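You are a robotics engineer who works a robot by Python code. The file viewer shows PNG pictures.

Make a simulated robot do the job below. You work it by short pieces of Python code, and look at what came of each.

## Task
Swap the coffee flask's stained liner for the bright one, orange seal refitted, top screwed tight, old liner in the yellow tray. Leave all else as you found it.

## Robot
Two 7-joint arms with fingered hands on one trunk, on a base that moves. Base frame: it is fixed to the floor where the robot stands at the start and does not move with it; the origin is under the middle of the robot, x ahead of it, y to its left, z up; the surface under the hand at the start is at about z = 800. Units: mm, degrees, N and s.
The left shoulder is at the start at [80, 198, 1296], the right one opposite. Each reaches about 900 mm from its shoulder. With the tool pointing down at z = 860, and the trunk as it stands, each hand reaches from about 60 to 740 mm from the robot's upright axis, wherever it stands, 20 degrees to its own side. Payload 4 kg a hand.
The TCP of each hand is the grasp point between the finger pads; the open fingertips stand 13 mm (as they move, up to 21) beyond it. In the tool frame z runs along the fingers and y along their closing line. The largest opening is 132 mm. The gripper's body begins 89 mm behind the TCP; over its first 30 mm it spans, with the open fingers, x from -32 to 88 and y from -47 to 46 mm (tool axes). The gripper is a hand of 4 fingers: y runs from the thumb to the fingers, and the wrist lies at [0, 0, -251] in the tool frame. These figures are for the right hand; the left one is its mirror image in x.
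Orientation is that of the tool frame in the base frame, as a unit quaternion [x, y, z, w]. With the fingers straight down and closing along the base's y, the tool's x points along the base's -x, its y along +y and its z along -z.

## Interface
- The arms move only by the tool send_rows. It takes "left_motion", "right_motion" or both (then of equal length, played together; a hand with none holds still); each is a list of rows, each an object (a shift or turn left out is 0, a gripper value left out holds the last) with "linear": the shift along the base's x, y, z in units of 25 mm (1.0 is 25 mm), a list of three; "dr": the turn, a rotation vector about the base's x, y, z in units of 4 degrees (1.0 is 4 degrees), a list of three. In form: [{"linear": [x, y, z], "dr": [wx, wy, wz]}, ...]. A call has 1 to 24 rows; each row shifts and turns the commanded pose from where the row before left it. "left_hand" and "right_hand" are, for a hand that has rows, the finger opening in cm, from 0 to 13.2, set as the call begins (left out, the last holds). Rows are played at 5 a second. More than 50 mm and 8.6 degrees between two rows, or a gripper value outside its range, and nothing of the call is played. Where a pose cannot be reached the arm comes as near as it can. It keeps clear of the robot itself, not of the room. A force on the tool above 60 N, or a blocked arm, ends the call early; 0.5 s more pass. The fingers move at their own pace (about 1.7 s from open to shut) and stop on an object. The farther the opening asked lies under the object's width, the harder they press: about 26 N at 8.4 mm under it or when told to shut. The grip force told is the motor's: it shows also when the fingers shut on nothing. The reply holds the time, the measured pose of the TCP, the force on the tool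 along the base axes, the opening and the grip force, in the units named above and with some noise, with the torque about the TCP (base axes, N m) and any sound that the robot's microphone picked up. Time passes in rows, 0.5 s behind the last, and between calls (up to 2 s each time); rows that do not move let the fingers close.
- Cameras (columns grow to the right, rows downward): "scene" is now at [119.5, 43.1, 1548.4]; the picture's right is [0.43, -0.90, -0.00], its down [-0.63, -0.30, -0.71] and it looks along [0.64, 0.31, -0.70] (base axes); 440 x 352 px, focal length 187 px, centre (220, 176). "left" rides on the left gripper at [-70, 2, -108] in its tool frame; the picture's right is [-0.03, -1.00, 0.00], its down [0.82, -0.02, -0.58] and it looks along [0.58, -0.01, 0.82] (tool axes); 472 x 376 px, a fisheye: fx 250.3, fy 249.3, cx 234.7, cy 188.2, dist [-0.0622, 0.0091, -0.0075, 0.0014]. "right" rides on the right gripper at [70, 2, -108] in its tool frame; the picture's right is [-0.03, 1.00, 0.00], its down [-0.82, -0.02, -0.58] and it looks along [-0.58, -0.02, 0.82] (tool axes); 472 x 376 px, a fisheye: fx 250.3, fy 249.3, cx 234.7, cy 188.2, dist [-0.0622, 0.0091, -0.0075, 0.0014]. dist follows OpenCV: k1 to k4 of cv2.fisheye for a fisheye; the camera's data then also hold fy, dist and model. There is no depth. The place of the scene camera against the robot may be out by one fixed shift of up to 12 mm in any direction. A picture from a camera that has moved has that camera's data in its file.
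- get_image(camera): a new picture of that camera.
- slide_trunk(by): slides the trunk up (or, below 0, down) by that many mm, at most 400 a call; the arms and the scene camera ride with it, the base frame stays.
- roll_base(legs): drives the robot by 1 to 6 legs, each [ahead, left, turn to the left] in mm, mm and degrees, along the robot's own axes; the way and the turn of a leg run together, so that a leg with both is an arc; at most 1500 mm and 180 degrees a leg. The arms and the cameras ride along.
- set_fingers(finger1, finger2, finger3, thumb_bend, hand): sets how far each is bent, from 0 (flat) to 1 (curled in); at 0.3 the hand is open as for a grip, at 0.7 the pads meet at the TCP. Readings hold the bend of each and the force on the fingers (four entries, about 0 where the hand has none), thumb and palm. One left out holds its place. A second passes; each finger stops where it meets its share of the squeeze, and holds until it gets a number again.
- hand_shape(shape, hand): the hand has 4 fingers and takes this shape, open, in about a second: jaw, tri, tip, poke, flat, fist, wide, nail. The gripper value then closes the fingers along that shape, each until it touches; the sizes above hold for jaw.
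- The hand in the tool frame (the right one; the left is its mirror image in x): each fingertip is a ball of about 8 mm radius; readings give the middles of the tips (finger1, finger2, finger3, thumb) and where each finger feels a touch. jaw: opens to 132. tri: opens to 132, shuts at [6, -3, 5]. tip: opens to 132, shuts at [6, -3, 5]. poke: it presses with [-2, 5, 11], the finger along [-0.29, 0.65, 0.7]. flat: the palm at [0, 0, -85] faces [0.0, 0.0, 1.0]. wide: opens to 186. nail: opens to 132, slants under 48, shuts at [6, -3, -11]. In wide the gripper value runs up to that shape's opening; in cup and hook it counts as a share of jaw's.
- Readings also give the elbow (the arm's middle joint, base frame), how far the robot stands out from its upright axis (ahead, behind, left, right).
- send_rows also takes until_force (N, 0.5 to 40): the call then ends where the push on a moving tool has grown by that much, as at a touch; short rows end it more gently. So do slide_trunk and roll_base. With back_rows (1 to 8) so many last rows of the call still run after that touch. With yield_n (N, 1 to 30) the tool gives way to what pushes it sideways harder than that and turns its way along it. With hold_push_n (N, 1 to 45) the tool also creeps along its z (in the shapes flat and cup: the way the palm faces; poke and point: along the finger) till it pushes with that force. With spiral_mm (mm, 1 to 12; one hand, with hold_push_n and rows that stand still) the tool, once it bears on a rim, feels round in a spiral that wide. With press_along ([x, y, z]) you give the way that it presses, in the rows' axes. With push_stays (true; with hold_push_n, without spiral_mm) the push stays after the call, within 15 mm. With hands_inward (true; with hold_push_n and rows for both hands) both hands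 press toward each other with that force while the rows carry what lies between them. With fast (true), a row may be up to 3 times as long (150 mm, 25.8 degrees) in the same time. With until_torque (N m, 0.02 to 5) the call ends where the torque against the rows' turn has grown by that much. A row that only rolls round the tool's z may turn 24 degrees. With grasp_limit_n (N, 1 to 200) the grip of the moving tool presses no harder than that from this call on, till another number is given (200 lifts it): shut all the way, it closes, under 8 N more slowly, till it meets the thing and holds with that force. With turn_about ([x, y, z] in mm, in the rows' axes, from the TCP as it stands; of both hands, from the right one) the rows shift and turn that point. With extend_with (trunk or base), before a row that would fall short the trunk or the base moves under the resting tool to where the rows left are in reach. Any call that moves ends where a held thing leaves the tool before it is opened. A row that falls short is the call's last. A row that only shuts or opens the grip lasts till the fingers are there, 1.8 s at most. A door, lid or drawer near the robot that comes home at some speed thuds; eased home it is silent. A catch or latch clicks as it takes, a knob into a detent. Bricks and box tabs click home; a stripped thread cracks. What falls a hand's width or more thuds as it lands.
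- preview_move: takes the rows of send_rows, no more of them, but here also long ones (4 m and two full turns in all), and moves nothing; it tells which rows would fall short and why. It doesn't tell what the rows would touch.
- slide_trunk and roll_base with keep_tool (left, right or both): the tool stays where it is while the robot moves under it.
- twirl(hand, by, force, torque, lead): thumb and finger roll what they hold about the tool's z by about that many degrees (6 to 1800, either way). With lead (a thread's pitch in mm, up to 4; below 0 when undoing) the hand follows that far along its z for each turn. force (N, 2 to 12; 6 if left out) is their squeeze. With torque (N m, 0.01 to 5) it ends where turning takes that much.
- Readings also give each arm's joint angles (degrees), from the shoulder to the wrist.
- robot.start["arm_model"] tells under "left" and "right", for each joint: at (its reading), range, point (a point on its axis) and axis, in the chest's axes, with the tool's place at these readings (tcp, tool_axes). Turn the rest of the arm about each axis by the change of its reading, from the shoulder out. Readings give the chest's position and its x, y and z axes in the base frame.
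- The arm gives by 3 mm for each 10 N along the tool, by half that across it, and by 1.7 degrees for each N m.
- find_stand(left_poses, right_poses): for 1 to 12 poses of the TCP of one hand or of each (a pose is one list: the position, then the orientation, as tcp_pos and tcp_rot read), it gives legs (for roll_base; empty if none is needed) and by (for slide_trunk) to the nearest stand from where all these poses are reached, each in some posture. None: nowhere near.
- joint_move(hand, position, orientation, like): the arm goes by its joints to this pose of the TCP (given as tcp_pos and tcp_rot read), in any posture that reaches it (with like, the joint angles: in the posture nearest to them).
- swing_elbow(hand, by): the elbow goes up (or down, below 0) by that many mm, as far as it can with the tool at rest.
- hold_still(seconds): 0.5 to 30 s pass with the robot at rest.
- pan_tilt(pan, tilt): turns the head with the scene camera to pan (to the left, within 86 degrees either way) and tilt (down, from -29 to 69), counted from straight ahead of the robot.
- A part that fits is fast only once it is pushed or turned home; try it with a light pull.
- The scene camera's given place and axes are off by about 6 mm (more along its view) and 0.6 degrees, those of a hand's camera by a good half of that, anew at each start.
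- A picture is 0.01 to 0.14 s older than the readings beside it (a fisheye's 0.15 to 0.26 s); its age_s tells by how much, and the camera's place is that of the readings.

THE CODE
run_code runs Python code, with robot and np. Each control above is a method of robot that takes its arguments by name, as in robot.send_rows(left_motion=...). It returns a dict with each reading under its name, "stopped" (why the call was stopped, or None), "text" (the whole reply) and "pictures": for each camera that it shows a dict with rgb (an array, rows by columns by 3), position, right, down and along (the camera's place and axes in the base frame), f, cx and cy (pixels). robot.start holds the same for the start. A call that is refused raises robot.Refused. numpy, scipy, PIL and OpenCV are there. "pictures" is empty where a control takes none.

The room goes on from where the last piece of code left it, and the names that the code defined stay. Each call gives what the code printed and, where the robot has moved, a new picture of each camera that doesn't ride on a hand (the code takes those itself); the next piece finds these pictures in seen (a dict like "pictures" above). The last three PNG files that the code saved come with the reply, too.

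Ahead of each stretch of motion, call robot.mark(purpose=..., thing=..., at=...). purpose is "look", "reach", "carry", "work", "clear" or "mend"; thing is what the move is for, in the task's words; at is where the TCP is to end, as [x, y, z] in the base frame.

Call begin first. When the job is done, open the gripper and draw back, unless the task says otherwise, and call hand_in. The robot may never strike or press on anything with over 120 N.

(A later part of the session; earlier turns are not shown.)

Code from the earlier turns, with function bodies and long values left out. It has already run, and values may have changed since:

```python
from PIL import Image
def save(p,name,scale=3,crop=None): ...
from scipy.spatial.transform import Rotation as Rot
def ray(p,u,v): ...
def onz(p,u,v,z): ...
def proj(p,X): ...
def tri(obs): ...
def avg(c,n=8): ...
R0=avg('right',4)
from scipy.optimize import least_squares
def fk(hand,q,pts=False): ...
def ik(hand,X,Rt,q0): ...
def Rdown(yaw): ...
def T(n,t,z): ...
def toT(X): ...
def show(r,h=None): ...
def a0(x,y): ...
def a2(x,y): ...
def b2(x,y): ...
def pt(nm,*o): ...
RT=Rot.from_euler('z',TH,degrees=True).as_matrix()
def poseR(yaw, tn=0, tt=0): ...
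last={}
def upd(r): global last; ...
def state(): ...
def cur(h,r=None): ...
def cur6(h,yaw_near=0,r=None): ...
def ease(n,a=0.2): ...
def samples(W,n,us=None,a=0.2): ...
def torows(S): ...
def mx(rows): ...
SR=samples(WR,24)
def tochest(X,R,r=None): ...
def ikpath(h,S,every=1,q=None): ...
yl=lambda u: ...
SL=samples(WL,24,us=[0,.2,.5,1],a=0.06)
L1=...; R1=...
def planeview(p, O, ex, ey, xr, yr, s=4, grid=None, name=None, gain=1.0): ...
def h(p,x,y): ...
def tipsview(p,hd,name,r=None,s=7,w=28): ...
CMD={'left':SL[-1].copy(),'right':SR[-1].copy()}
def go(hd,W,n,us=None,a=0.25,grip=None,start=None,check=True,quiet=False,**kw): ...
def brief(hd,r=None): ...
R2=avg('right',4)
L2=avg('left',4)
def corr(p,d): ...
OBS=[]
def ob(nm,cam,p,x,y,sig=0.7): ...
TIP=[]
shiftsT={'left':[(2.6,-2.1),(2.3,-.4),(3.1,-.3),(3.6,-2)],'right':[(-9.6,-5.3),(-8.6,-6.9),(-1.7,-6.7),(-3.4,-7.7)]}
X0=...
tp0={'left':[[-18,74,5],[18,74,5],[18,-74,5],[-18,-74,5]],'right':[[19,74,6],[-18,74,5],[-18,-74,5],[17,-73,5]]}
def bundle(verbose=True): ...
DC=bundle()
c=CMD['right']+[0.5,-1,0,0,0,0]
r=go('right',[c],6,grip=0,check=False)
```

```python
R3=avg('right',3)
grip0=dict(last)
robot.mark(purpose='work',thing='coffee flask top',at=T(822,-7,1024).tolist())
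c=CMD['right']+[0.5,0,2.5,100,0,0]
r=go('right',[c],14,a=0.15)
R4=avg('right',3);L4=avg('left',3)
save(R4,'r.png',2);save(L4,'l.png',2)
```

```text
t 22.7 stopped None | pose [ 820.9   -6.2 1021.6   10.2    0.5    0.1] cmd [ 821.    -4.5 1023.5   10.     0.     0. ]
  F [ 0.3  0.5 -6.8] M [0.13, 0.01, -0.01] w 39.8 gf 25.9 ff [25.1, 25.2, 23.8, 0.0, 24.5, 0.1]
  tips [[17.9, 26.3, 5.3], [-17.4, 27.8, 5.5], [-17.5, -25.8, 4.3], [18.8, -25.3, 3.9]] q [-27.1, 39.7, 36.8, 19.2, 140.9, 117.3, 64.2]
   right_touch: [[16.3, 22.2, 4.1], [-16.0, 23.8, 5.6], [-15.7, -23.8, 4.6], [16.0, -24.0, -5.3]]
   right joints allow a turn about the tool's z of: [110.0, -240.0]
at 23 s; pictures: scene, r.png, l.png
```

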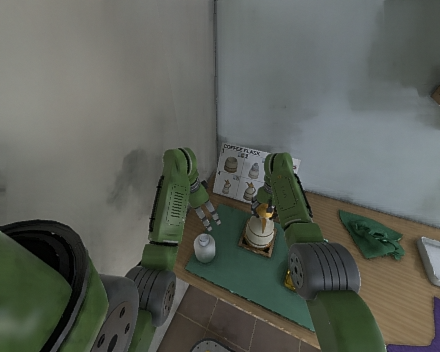

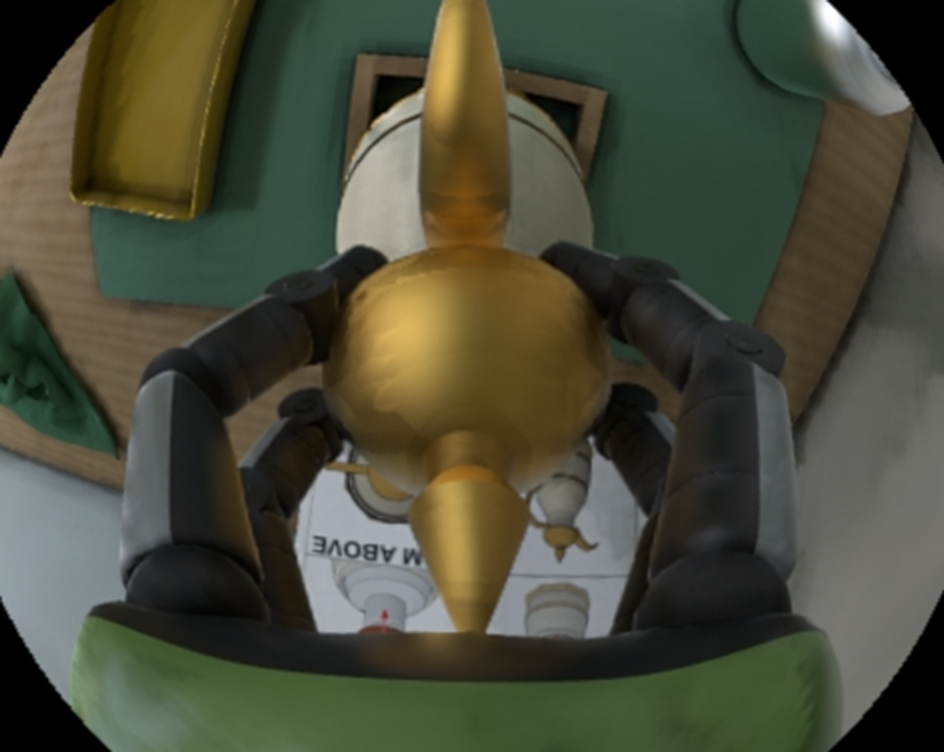

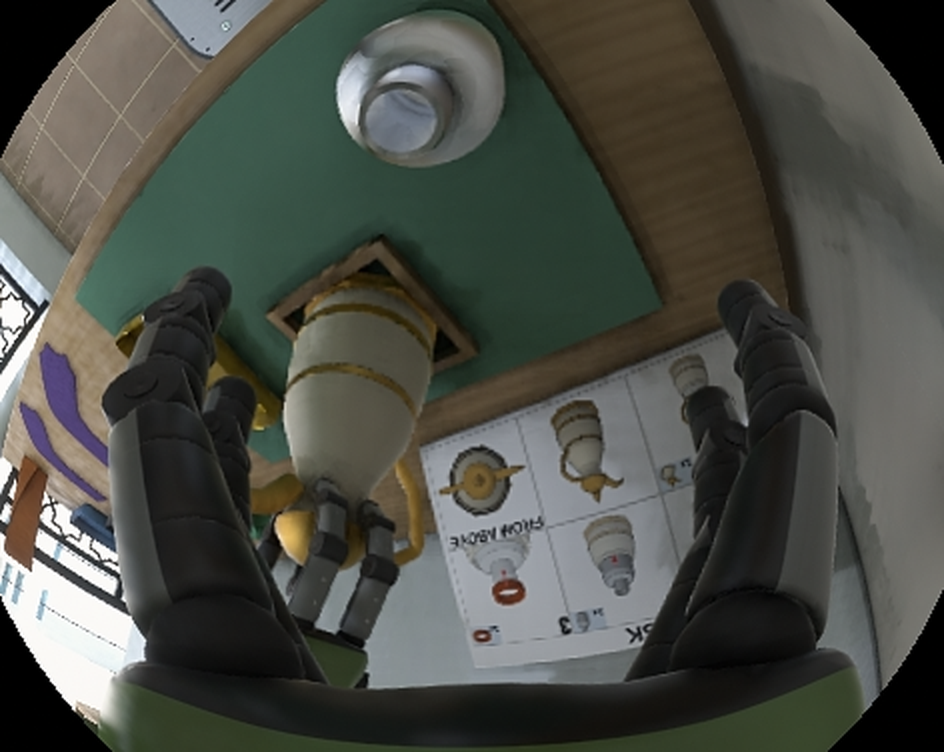

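```python
def side(p,cam,name=None,O=(822,-6,0),xr=(-90,90),yr=(740,960),s=3.2,grid=None,gain=1.7):
    p=corr(p,DC[cam]); c=toT(p['position']); d=np.array(O)-c; d[2]=0; d/=np.linalg.norm(d); ex=np.array([d[1],-d[0],0])
    return planeview(p,O,ex,[0,0,1],xr,yr,s=s,grid=grid,name=name,gain=gain)
def cat(ims,name):
    o=Image.new('RGB',(sum(i.width for i in ims),max(i.height for i in ims)));x=0
    for i in ims: o.paste(i,(x,0));x+=i.width
    o.save(name)
cat([side(L2,'left',yr=(720,960)),side(L4,'left',yr=(720,960))],'c.png')
cat([planeview(corr(p,DC['right']),[822,-6,824],[0,-1,0],[1,0,0],(-95,95),(-95,95),s=3,gain=1.6) for p in [R1,R2,R4]],'c2.png')
```

```text
at 23 s; pictures: c.png, c2.png
```

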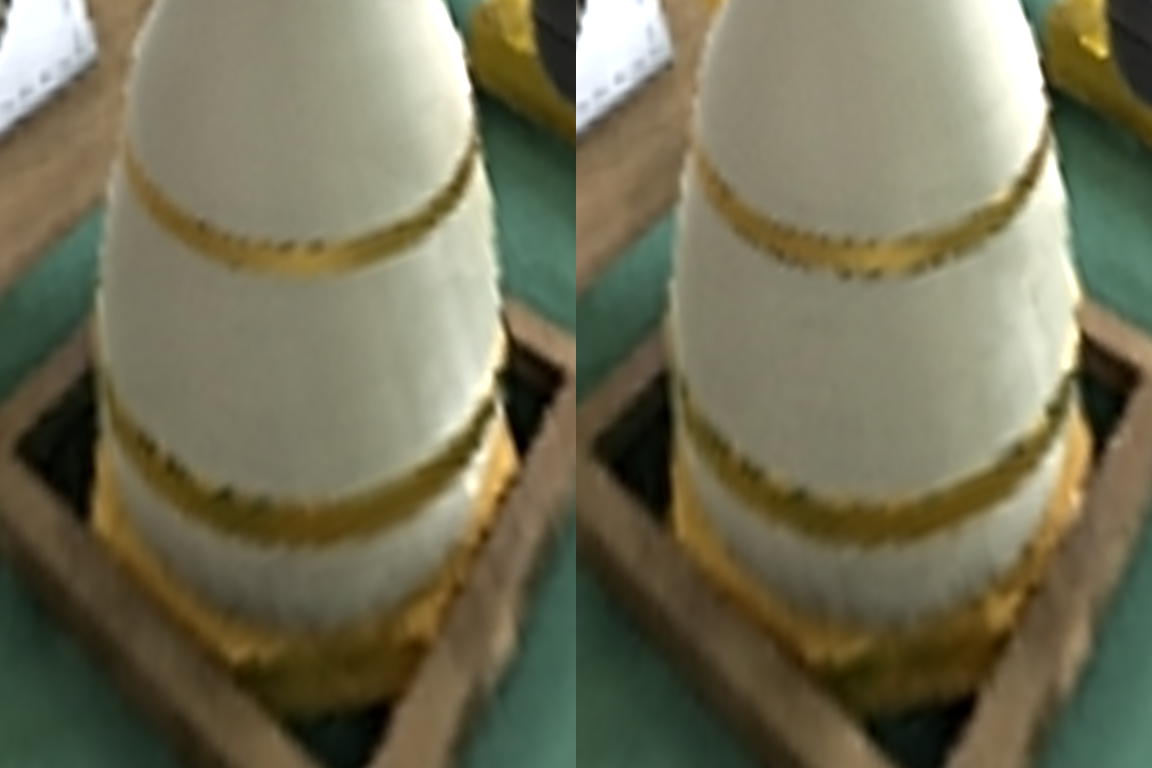

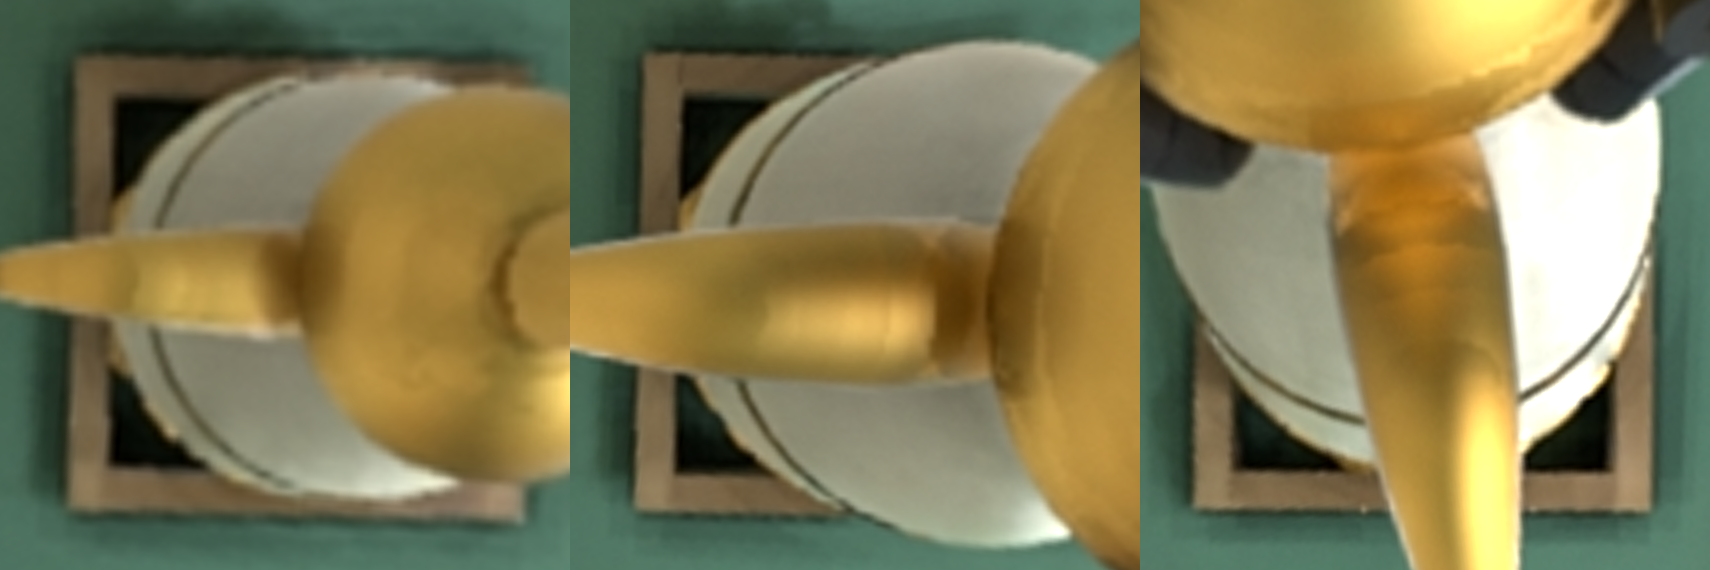

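```python
robot.mark(purpose='work',thing='coffee flask top',at=T(821,-6,1024).tolist())
c=CMD['right']+[0,0,1.8,180,0,0]
r=go('right',[c],24,a=0.08)
R5=avg('right',3);L5=avg('left',3)
cat([side(L4,'left',yr=(720,960)),side(L5,'left',yr=(720,960))],'c.png')
```

```text
t 28.0 stopped None | pose [ 820.7   -6.8 1025.2  190.2   -0.7    0.3] cmd [ 821.    -4.5 1025.3  190.     0.     0. ]
  F [ 0.9 -2.6 -6.6] M [-0.29, 0.0, -0.05] w 39.7 gf 26.3 ff [26.8, 26.0, 25.1, 0.1, 25.4, 0.0]
  tips [[18.0, 26.1, 3.9], [-17.4, 27.8, 5.5], [-17.5, -25.8, 4.3], [18.8, -25.3, 3.9]] q [-27.4, 43.8, 44.1, 1.0, 144.7, 108.5, -110.9]
   right_touch: [[16.2, 21.4, 3.7], [-15.9, 24.3, 3.5], [-15.5, -23.4, 3.9], [15.5, -24.6, -6.2]]
   right joints allow a turn about the tool's z of: [290.0, -60.0]
at 28 s; pictures: scene, c.png
```

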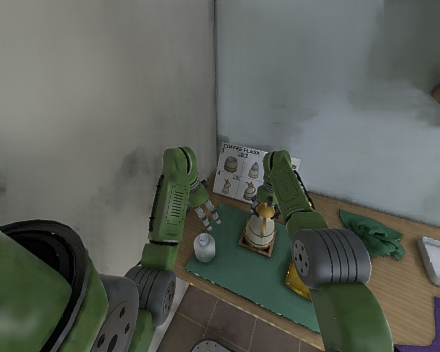

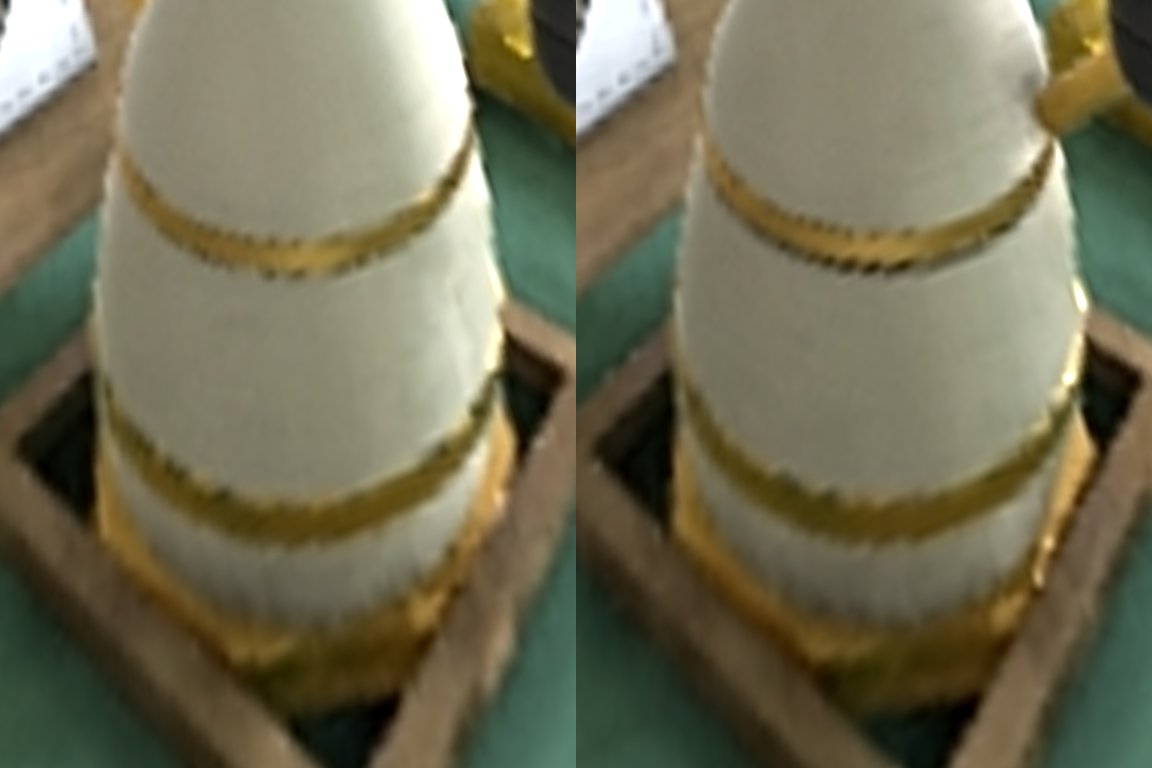

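```python
c=CMD['right']+[0,0,0.8,52,0,0]
r=go('right',[c],8,a=0.15)
R6=avg('right',3);L6=avg('left',3)
cat([side(L2,'left',yr=(720,960)),side(L6,'left',yr=(720,960))],'c.png')
save(R6,'r.png',2)
```

```text
t 30.1 stopped None | pose [ 821.3   -7.  1024.6  242.1   -0.5    0.1] cmd [ 821.    -4.5 1026.1  242.     0.     0. ]
  F [ 0.6 -0.7 -8.7] M [-0.18, -0.14, -0.01] w 39.2 gf 26.2 ff [26.3, 26.5, 27.3, 0.1, 27.2, 0.1]
  tips [[18.0, 26.1, 3.9], [-17.4, 27.8, 5.5], [-17.5, -25.8, 4.3], [18.2, -25.2, 4.0]] q [-27.4, 43.0, 45.5, 1.2, 144.5, 108.9, -163.0]
   right_touch: [[16.0, 22.6, 3.6], [-15.9, 24.1, 5.1], [-16.1, -22.9, 5.0], [16.4, -25.7, -5.7]]
   right joints allow a turn about the tool's z of: [350.0, 0.0]
at 30 s; pictures: scene, c.png, r.png
```

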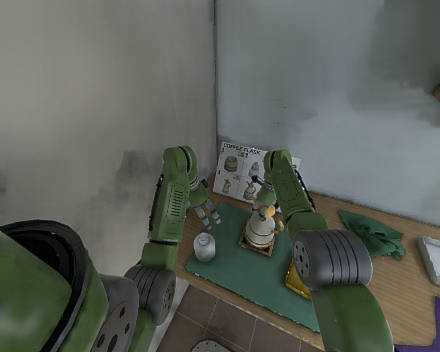

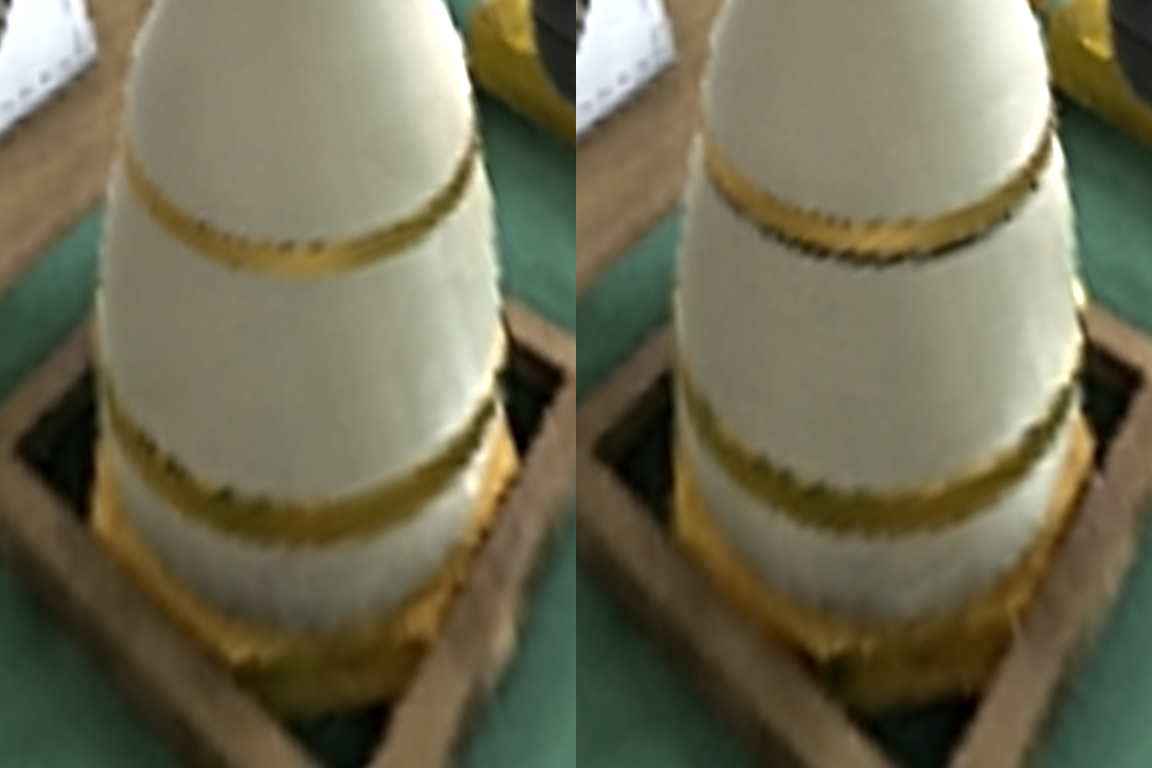

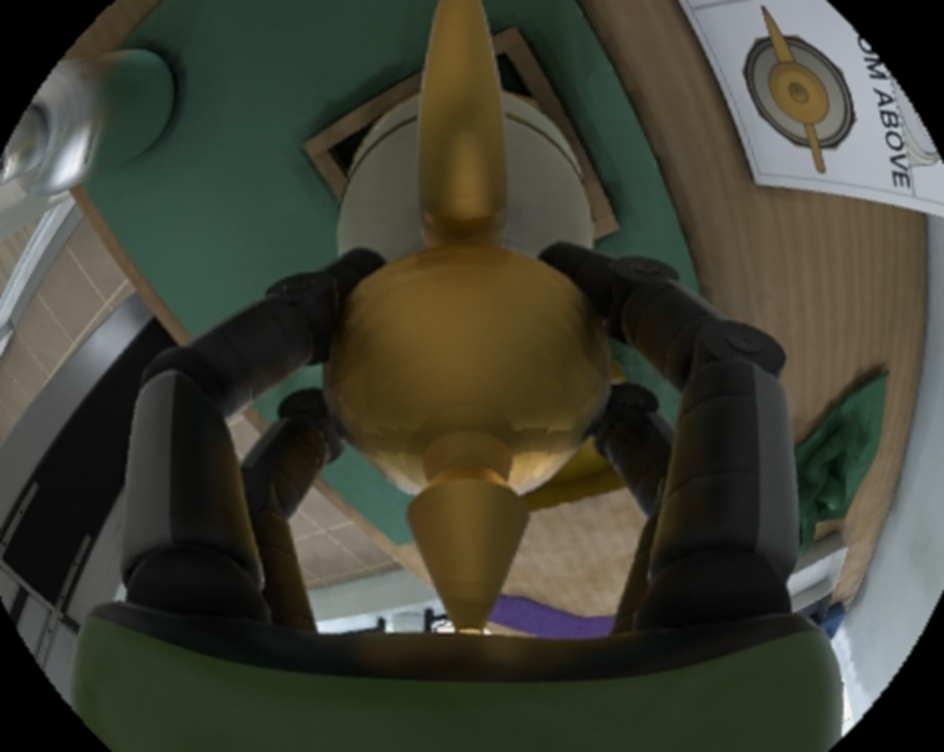

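```python
robot.mark(purpose='work',thing='coffee flask top',at=T(821,-6,1023).tolist())
c=CMD['right']+[0,0,-3.0,0,0,0]
r=go('right',[c],2,check=False)
def rowsS(S): return torows(np.array(S,float))
def sm(x): x=np.clip(x,0,1); return x*x*(3-2*x)
def regrip_S(c0,dyaw,dz_end=0,H=52):
    N=24; k=np.arange(N+1)
    z=H*sm((k-2)/5.)-(H-dz_end)*sm((k-19)/5.)
    e=ease(13,0.2); y=np.r_[np.zeros(6),e,np.ones(N+1-20)]*dyaw
    S=np.tile(c0,(N+1,1)); S[:,2]+=z; S[:,3]+=y; return S
S=regrip_S(CMD['right'],-180,0.5)
print(np.c_[S[:,2],S[:,3]].T); rows=torows(S); print(mx(rows))
try: print(robot.preview_move(right_motion=rows)['text'])
except Exception as e: print(e)
```

```text
t 31.0 stopped None | pose [ 819.9   -6.4 1022.5  241.9   -0.6   -0.1] cmd [ 821.    -4.5 1023.1  242.     0.     0. ]
  F [ 0.3 -0.3 -7. ] M [-0.2, -0.16, -0.06] w 39.2 gf 26.1 ff [26.2, 26.6, 26.9, 0.0, 27.6, 0.0]
  tips [[18.0, 26.1, 3.9], [-17.4, 27.8, 5.5], [-17.5, -25.8, 4.3], [18.2, -25.2, 4.0]] q [-27.4, 42.2, 45.5, 2.6, 144.1, 109.7, -163.3]
   right_touch: [[16.1, 21.5, 4.1], [-15.8, 24.1, 4.6], [-16.2, -23.1, 4.3], [16.1, -24.0, -4.8]]
   right joints allow a turn about the tool's z of: [350.0, 0.0]
[[1023.1 1023.1 1023.1 1028.5 1041.4 1056.8 1069.7 1075.1 1075.1 1075.1
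  1075.1 1075.1 1075.1 1075.1 1075.1 1075.1 1075.1 1075.1 1075.1 1075.1
  1069.7 1057.  1041.7 1029.  1023.6]
 [ 242.   242.   242.   242.   242.   242.   242.   236.5  224.7  208.6
   192.4  176.2  160.1  143.9  127.8  111.6   95.4   79.3   67.5   62.
    62.    62.    62.    62.    62. ]]
(np.float64(15.391999999999825), np.float64(16.160220994475143))
every row is in reach
right fingertips at the last pose, as now bent (base frame): [[717.0, 328.0, 1020.0], [717.0, 365.0, 1019.0], [771.0, 362.0, 1020.0], [768.0, 326.0, 1020.0]]
at 31 s; pictures: scene
```

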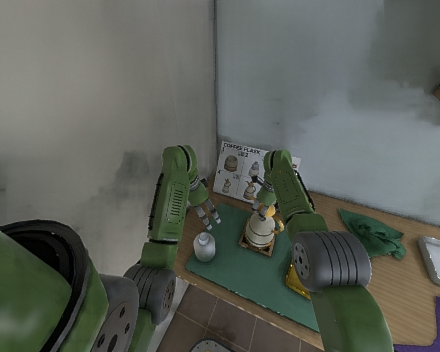

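```python
c=CMD['right']+[0,0,-2.5,0,0,0]
r=go('right',[c],2,check=False)
L7=avg('left',3)
cat([side(L2,'left',yr=(720,960)),side(L7,'left',yr=(720,960))],'c.png')
```

```text
t 31.9 stopped None | pose [ 820.    -6.  1022.3  241.9   -0.5   -0.2] cmd [ 821.    -4.5 1020.6  242.     0.     0. ]
  F [-0.  -0.3 -1.2] M [-0.23, -0.14, -0.02] w 39.2 gf 26.2 ff [26.0, 26.5, 27.7, 0.1, 28.4, 0.1]
  tips [[18.0, 26.1, 3.9], [-17.4, 27.8, 5.5], [-17.9, -26.6, 3.5], [18.2, -25.2, 4.0]] q [-27.4, 42.5, 45.0, 2.7, 144.1, 109.5, -163.2]
   right_touch: [[15.3, 21.7, 4.5], [-15.9, 23.7, 3.5], [-15.7, -22.7, 3.8], [15.6, -25.4, -4.4]]
   right joints allow a turn about the tool's z of: [350.0, -10.0]
at 32 s; pictures: scene, c.png
```

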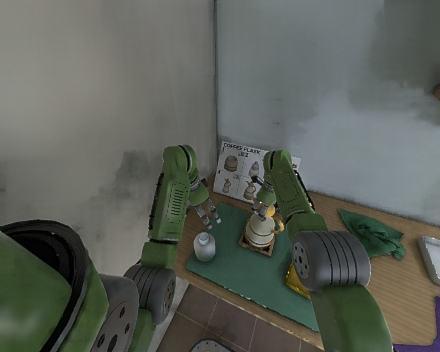

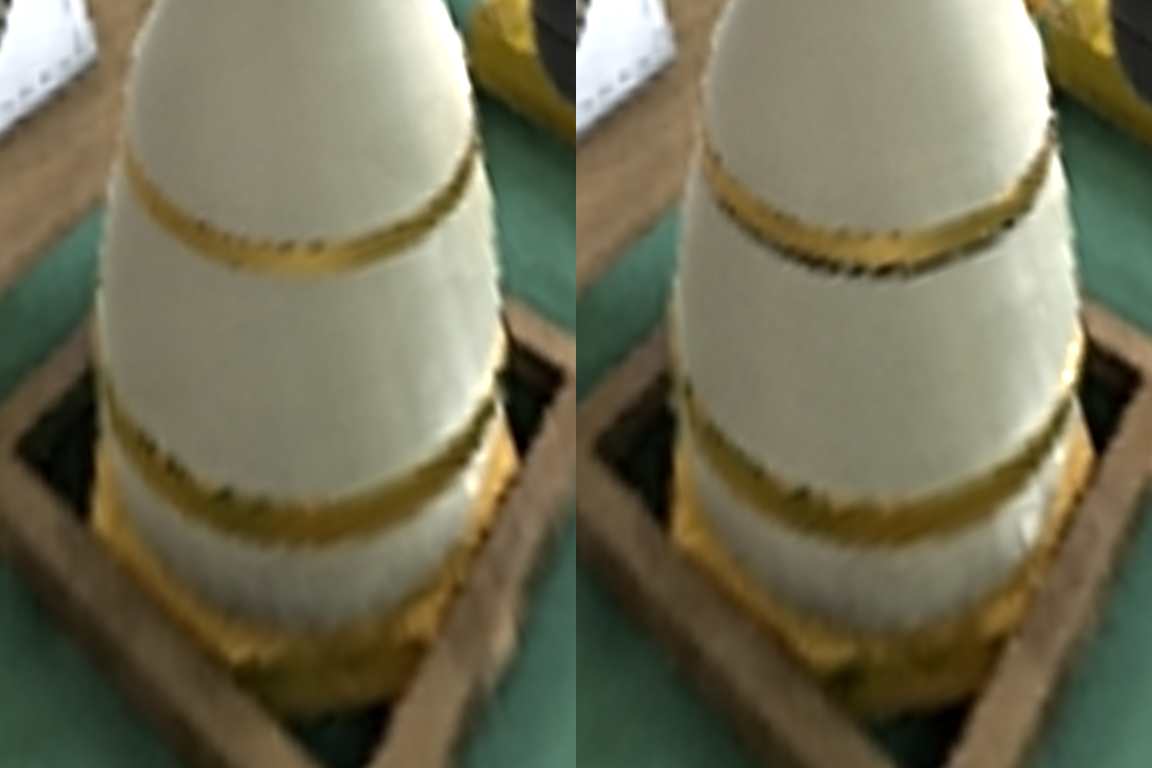

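```python
robot.mark(purpose='reach',thing='coffee flask top',at=T(821,-6,1023).tolist())
S=regrip_S(CMD['right'],-180,1.5,H=55); rows=torows(S); print(mx(rows))
r=upd(robot.send_rows(right_motion=rows,right_hand=9.2)); CMD['right']=S[-1].copy(); brief('right')
R8=avg('right',3); save(R8,'r.png',2)
```

```text
(np.float64(16.2800000000002), np.float64(16.160220994475143))
t 38.7 stopped None | pose [ 820.4   -6.1 1023.8   62.2    0.     0. ] cmd [ 821.    -4.5 1022.1   62.     0.     0. ]
  F [ 0.1 -0.6  0.7] M [-0.03, 0.01, 0.04] w 90.7 gf 0.0 ff [0.1, 0.0, 0.0, 0.0, 0.0, 0.0]
  tips [[17.6, 53.9, 5.4], [-18.0, 54.1, 5.0], [-17.9, -54.1, 4.9], [18.9, -54.0, 4.7]] q [-27.2, 43.9, 19.9, 40.0, 132.6, 130.7, 4.3]
   right joints allow a turn about the tool's z of: [170.0, -180.0]
at 39 s; pictures: scene, r.png
```

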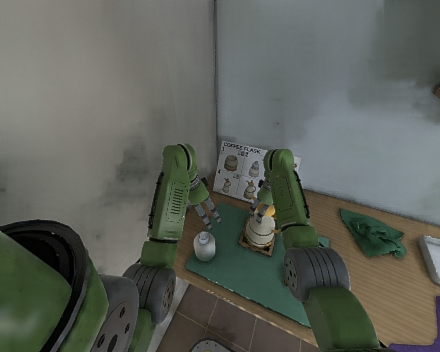

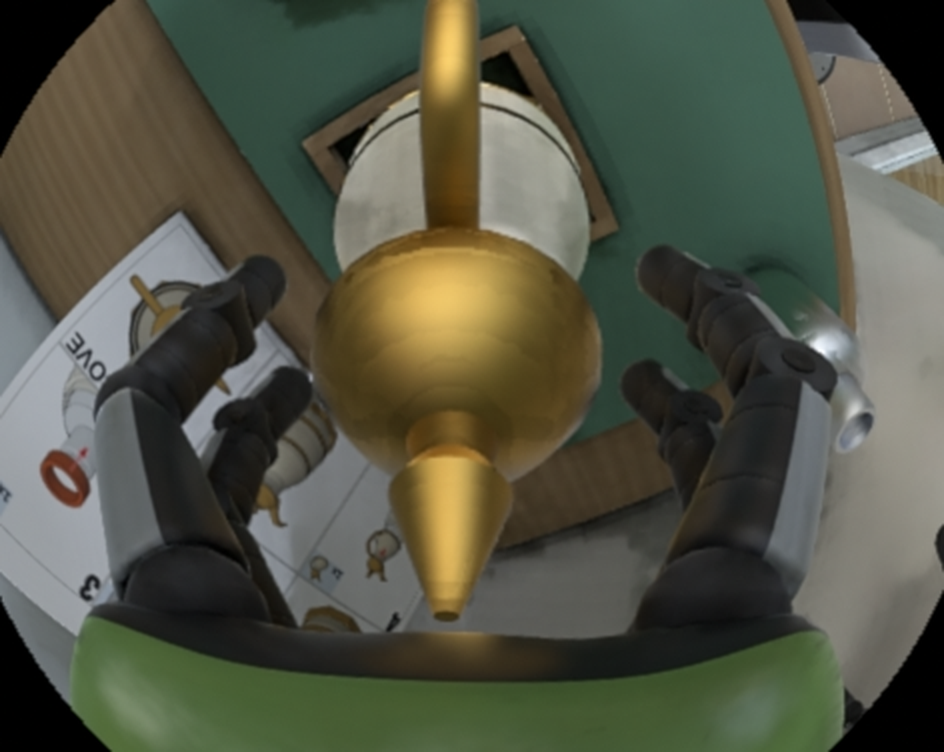

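```python
c=CMD['right']+[0,-2.3,0,0,0,0]
r=go('right',[c],6,grip=0,check=False,us=[0,1])
R9=avg('right',3)
robot.mark(purpose='work',thing='coffee flask top',at=T(821,-8,1026).tolist())
c=CMD['right']+[0,0,2.6,130,0,0]
r=go('right',[c],17,a=0.1)
L9=avg('left',3)
cat([side(L7,'left',yr=(720,960)),side(L9,'left',yr=(720,960))],'c.png')
```

```text
t 41.6 stopped None | pose [ 818.9   -6.8 1023.3   62.1    0.4    0.6] cmd [ 821.    -6.8 1022.1   62.     0.     0. ]
  F [1.  1.5 0.1] M [0.28, 0.18, -0.01] w 41.2 gf 25.8 ff [25.2, 25.1, 23.7, 0.1, 25.2, 0.1]
  tips [[17.0, 27.0, 5.0], [-18.3, 24.8, 4.9], [-18.2, -26.4, 3.2], [19.7, -28.0, 3.9]] q [-26.9, 43.6, 20.2, 40.1, 132.8, 131.1, 3.8]
   right_touch: [[15.6, 23.1, 4.1], [-16.5, 22.2, 5.0], [-16.1, -22.4, 4.9], [16.2, -27.7, -8.0]]
   right joints allow a turn about the tool's z of: [170.0, -180.0]
t 45.4 stopped None | pose [ 820.2   -9.8 1024.3  192.    -0.7    0.3] cmd [ 821.    -6.8 1024.7  192.     0.     0. ]
  F [-0.3 -0.7 -3.5] M [-0.36, -0.02, -0.06] w 41.1 gf 26.4 ff [26.0, 25.1, 23.8, 0.0, 25.7, 0.0]
  tips [[17.0, 27.0, 5.0], [-18.3, 24.8, 4.9], [-18.2, -26.4, 3.2], [19.7, -28.0, 3.9]] q [-27.2, 40.2, 35.9, 22.5, 137.1, 122.4, -120.4]
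   right_touch: [[15.9, 23.3, 4.0], [-15.9, 21.7, 5.5], [-14.9, -21.9, 4.8], [16.6, -28.6, -8.1]]
   right joints allow a turn about the tool's z of: [300.0, -50.0]
at 45 s; pictures: scene, c.png
```

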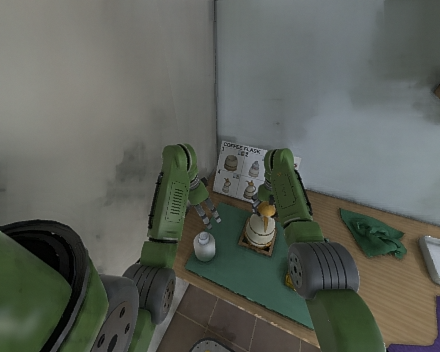

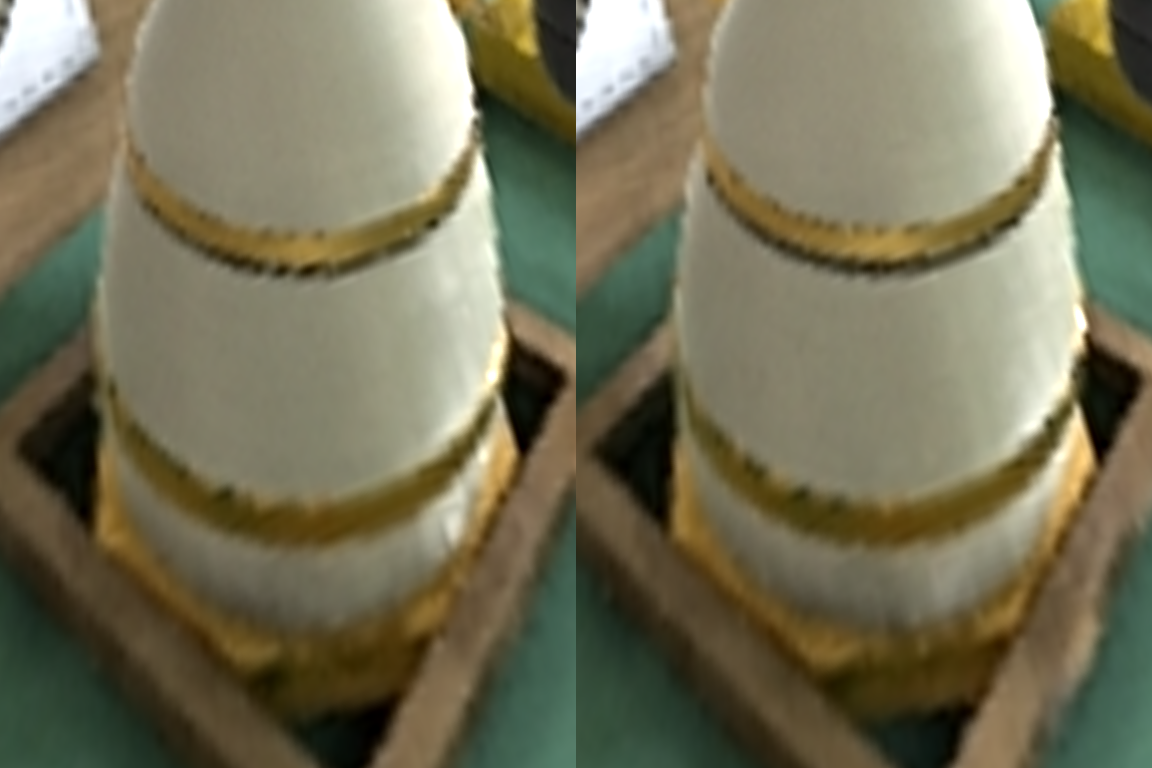

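```python
c=CMD['right']+[0,0,5,45,0,0]
r=go('right',[c-[0,0,4,12,0,0],c],8,a=0.15,us=[0,.6,1])
L10=avg('left',3)
cat([side(L7,'left',yr=(720,960)),side(L10,'left',yr=(720,960))],'c.png')
```

```text
t 47.6 stopped None | pose [ 820.1   -9.3 1027.7  237.1   -0.7   -0.3] cmd [ 821.    -6.8 1029.7  237.     0.     0. ]
  F [ 1.4 -1.  -8.1] M [-0.28, -0.21, -0.02] w 41.4 gf 25.9 ff [26.4, 25.4, 23.9, 0.1, 25.7, 0.1]
  tips [[17.0, 27.0, 5.0], [-18.3, 24.8, 4.9], [-18.2, -26.4, 3.2], [19.7, -28.0, 3.9]] q [-27.4, 39.4, 41.9, 15.4, 138.9, 119.0, -163.3]
   right_touch: [[16.7, 22.5, 4.3], [-16.3, 22.2, 4.3], [-15.5, -22.0, 5.5], [15.9, -28.0, -8.6]]
   right joints allow a turn about the tool's z of: [340.0, -10.0]
at 48 s; pictures: scene, c.png
```

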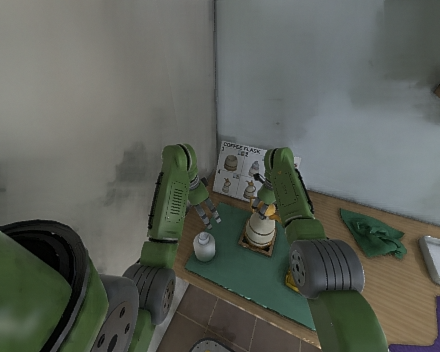

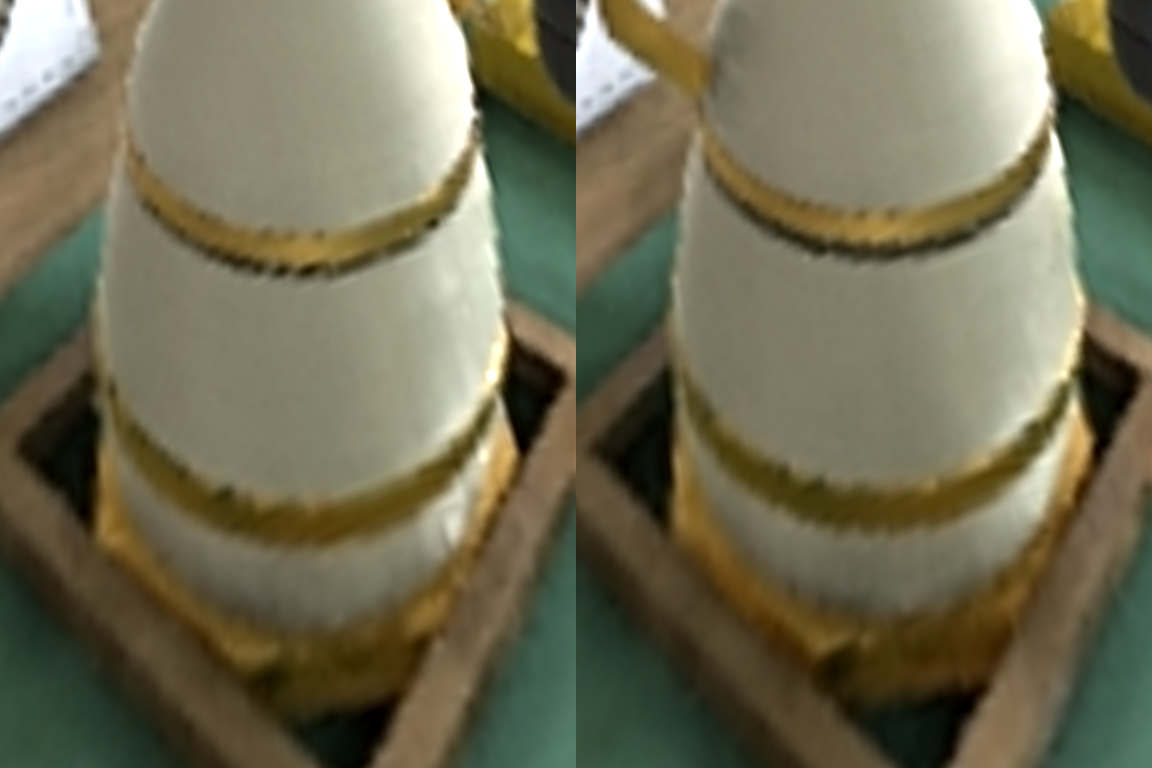

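```python
robot.mark(purpose='reach',thing='coffee flask top',at=T(821,-7,1025).tolist())
r=go('right',[CMD['right']+[0,0,-5.2,0,0,0]],3,check=False)
S=regrip_S(CMD['right'],-180,-0.5,H=55); S[:,1]+=np.linspace(0,1.0,len(S)); rows=torows(S)
r=upd(robot.send_rows(right_motion=rows,right_hand=9.2)); CMD['right']=S[-1].copy(); brief('right')
R11=avg('right',3); save(R11,'r.png',2)
```

```text
t 48.5 stopped None | pose [ 820.9   -9.1 1024.1  237.1   -0.7   -0.3] cmd [ 821.    -6.8 1024.5  237.     0.     0. ]
  F [-0.3 -2.3 -4.8] M [-0.32, -0.24, -0.06] w 41.4 gf 26.3 ff [26.4, 25.8, 24.2, 0.0, 25.7, 0.0]
  tips [[17.0, 27.0, 5.0], [-18.3, 24.8, 4.9], [-18.2, -26.4, 3.2], [19.7, -28.0, 3.9]] q [-27.4, 40.0, 40.6, 15.6, 139.4, 118.1, -162.8]
   right_touch: [[16.8, 23.2, 4.2], [-16.0, 21.6, 5.6], [-15.5, -22.3, 5.4], [16.1, -27.9, -8.3]]
   right joints allow a turn about the tool's z of: [340.0, -10.0]
t 56.1 stopped None | pose [ 820.8   -9.3 1024.3   56.8    0.1    0.1] cmd [ 821.    -5.8 1024.    57.     0.     0. ]
  F [ 0.6  0.5 -0.4] M [0.01, 0.06, 0.01] w 88.9 gf 0.1 ff [0.0, 0.0, 0.0, 0.0, 0.0, 0.0]
  tips [[18.2, 54.0, 4.7], [-17.0, 53.7, 6.2], [-17.7, -53.4, 4.4], [18.0, -54.7, 4.6]] q [-26.9, 46.7, 11.6, 48.1, 129.6, 135.3, 6.1]
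   right joints allow a turn about the tool's z of: [160.0, -190.0]
at 56 s; pictures: scene, r.png
```

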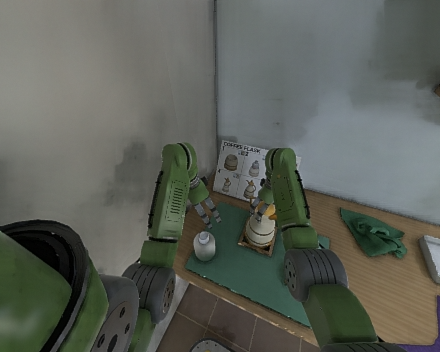

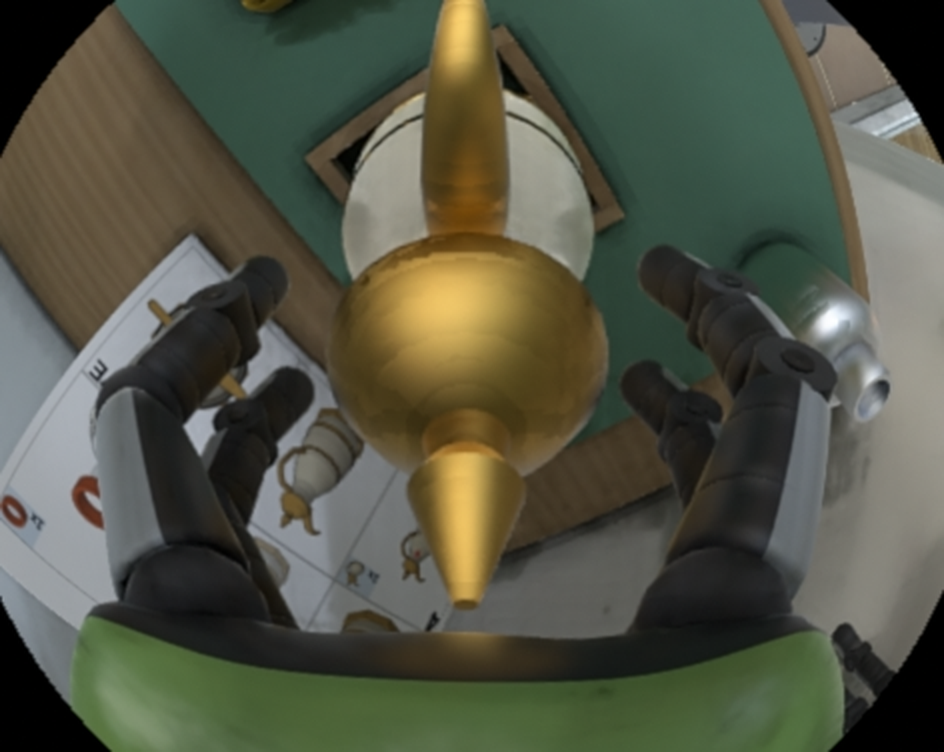

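```python
L11=avg('left',3)
cat([side(p,'left',yr=(780,1120),xr=(-75,75),s=3,grid=20) for p in [L2,L7,L11]],'c.png')
cat([planeview(corr(p,DC['right']),[822,-6,824],[0,-1,0],[1,0,0],(-95,95),(-95,95),s=3,gain=1.6,grid=25) for p in [R2,R8,R11]],'c2.png')
print(last['text'])
for p in [L1,L2,L7,L11]: print(toT(p['position']))
```

```text
time: 56.1
left_tcp_pos: [544.0, 484.0, 1081.5]
left_tcp_rot: [0.991, -0.086, 0.1, 0.031]
left_contact_force: [0.2, 0.1, -1.0]
left_moment: [0.0, 0.01, 0.03]
left_gripper_width: 131.8
left_gripper_force: 0.0
left_shape: jaw
left_bend: [0.3, 0.3, 0.3, 0.3]
left_finger forces: [0.0, 0.0, 0.1, 0.1, 0.1, 0.1]
left_fingertips: [[-17.7, 74.4, 5.2], [18.1, 74.2, 4.7], [18.1, -73.5, 5.1], [-18.5, -74.2, 5.1]]
left_joint angles: [17.9, -28.3, 92.3, 55.5, 129.9, 149.8, -16.2]
left_elbow: [277.7, 321.9, 1209.3]
right_tcp_pos: [746.0, 342.4, 1024.3]
right_tcp_rot: [-0.657, 0.754, 0.001, -0.001]
right_contact_force: [0.3, 0.7, -0.4]
right_moment: [-0.02, 0.06, 0.01]
right_gripper_width: 88.9
right_gripper_force: 0.1
right_shape: jaw
right_bend: [0.42, 0.42, 0.42, 0.44]
right_finger forces: [0.0, 0.0, 0.0, 0.0, 0.0, 0.0]
right_fingertips: [[18.2, 54.0, 4.7], [-17.0, 53.7, 6.2], [-17.7, -53.4, 4.4], [18.0, -54.7, 4.6]]
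right_joint angles: [-26.9, 46.7, 11.6, 48.1, 129.6, 135.3, 6.1]
right_elbow: [543.8, 110.7, 1227.0]
right joints allow a turn about the tool's z of: [160.0, -190.0]
trunk travel left (down, up): [-811.0, 29.0]
robot x, y, heading: [208.4, 51.7, 22.1]
stands out: [684.0, 275.0, 367.0, 287.0]
chest position: [212.7, 53.5, 1398.4]
chest axes: [[0.9272, 0.3746, -0.0026], [-0.3746, 0.9272, -0.0011], [0.002, 0.002, 1.0]]
head pan, tilt: [25.8, 44.3]
[ 626.2  259.1 1170.9]
[ 625.9  260.2 1172.2]
[ 625.4  259.  1172.1]
[ 626.1  259.  1171.9]
at 56 s; pictures: c.png, c2.png
```

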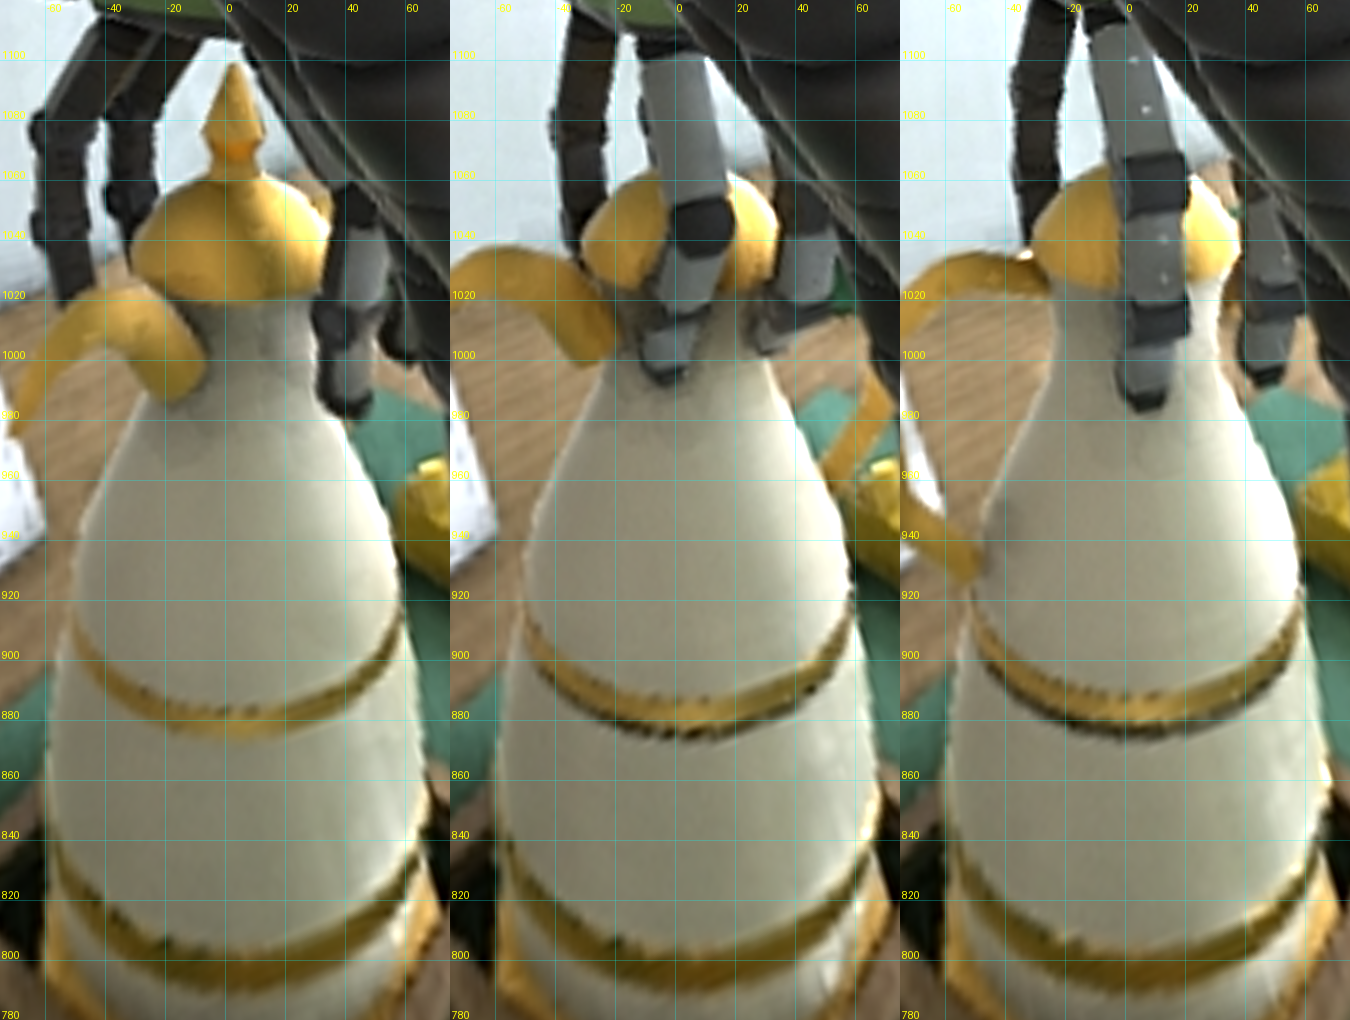

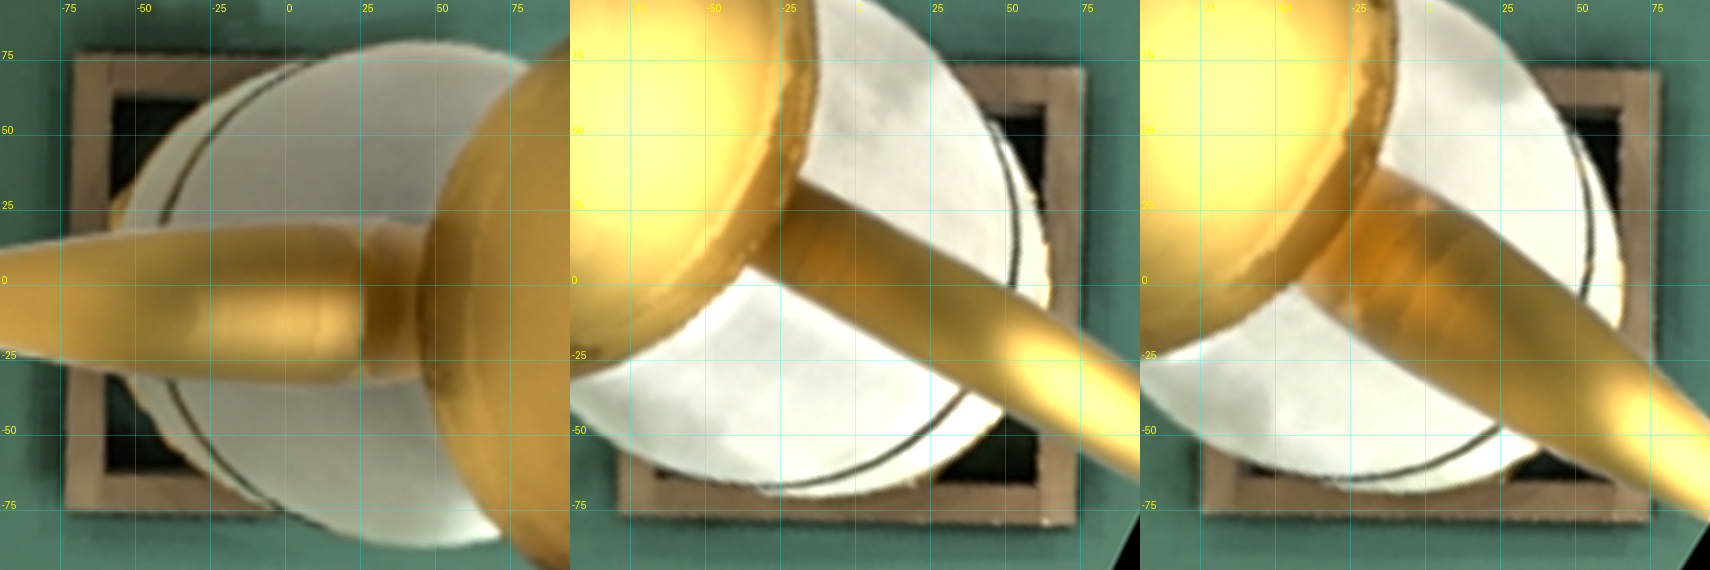

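```python
ps=[robot.get_image(camera='right') for i in range(2)]
print(ps[0]['text'],ps[0]['taken'],ps[1]['taken'])
R12=avg('right',3); print(toT(R11['position']),toT(R12['position']),R12['age_s'])
cat([Image.fromarray(p['rgb'].astype(np.uint8)).crop((140,0,330,376)).resize((570,1128),Image.BICUBIC) for p in [R11,R12]],'c.png')
```

```text
taken  
[ 780.3  -68.4 1131.4] [ 780.3  -68.4 1131.4] 0.23
at 56 s; pictures: c.png
```

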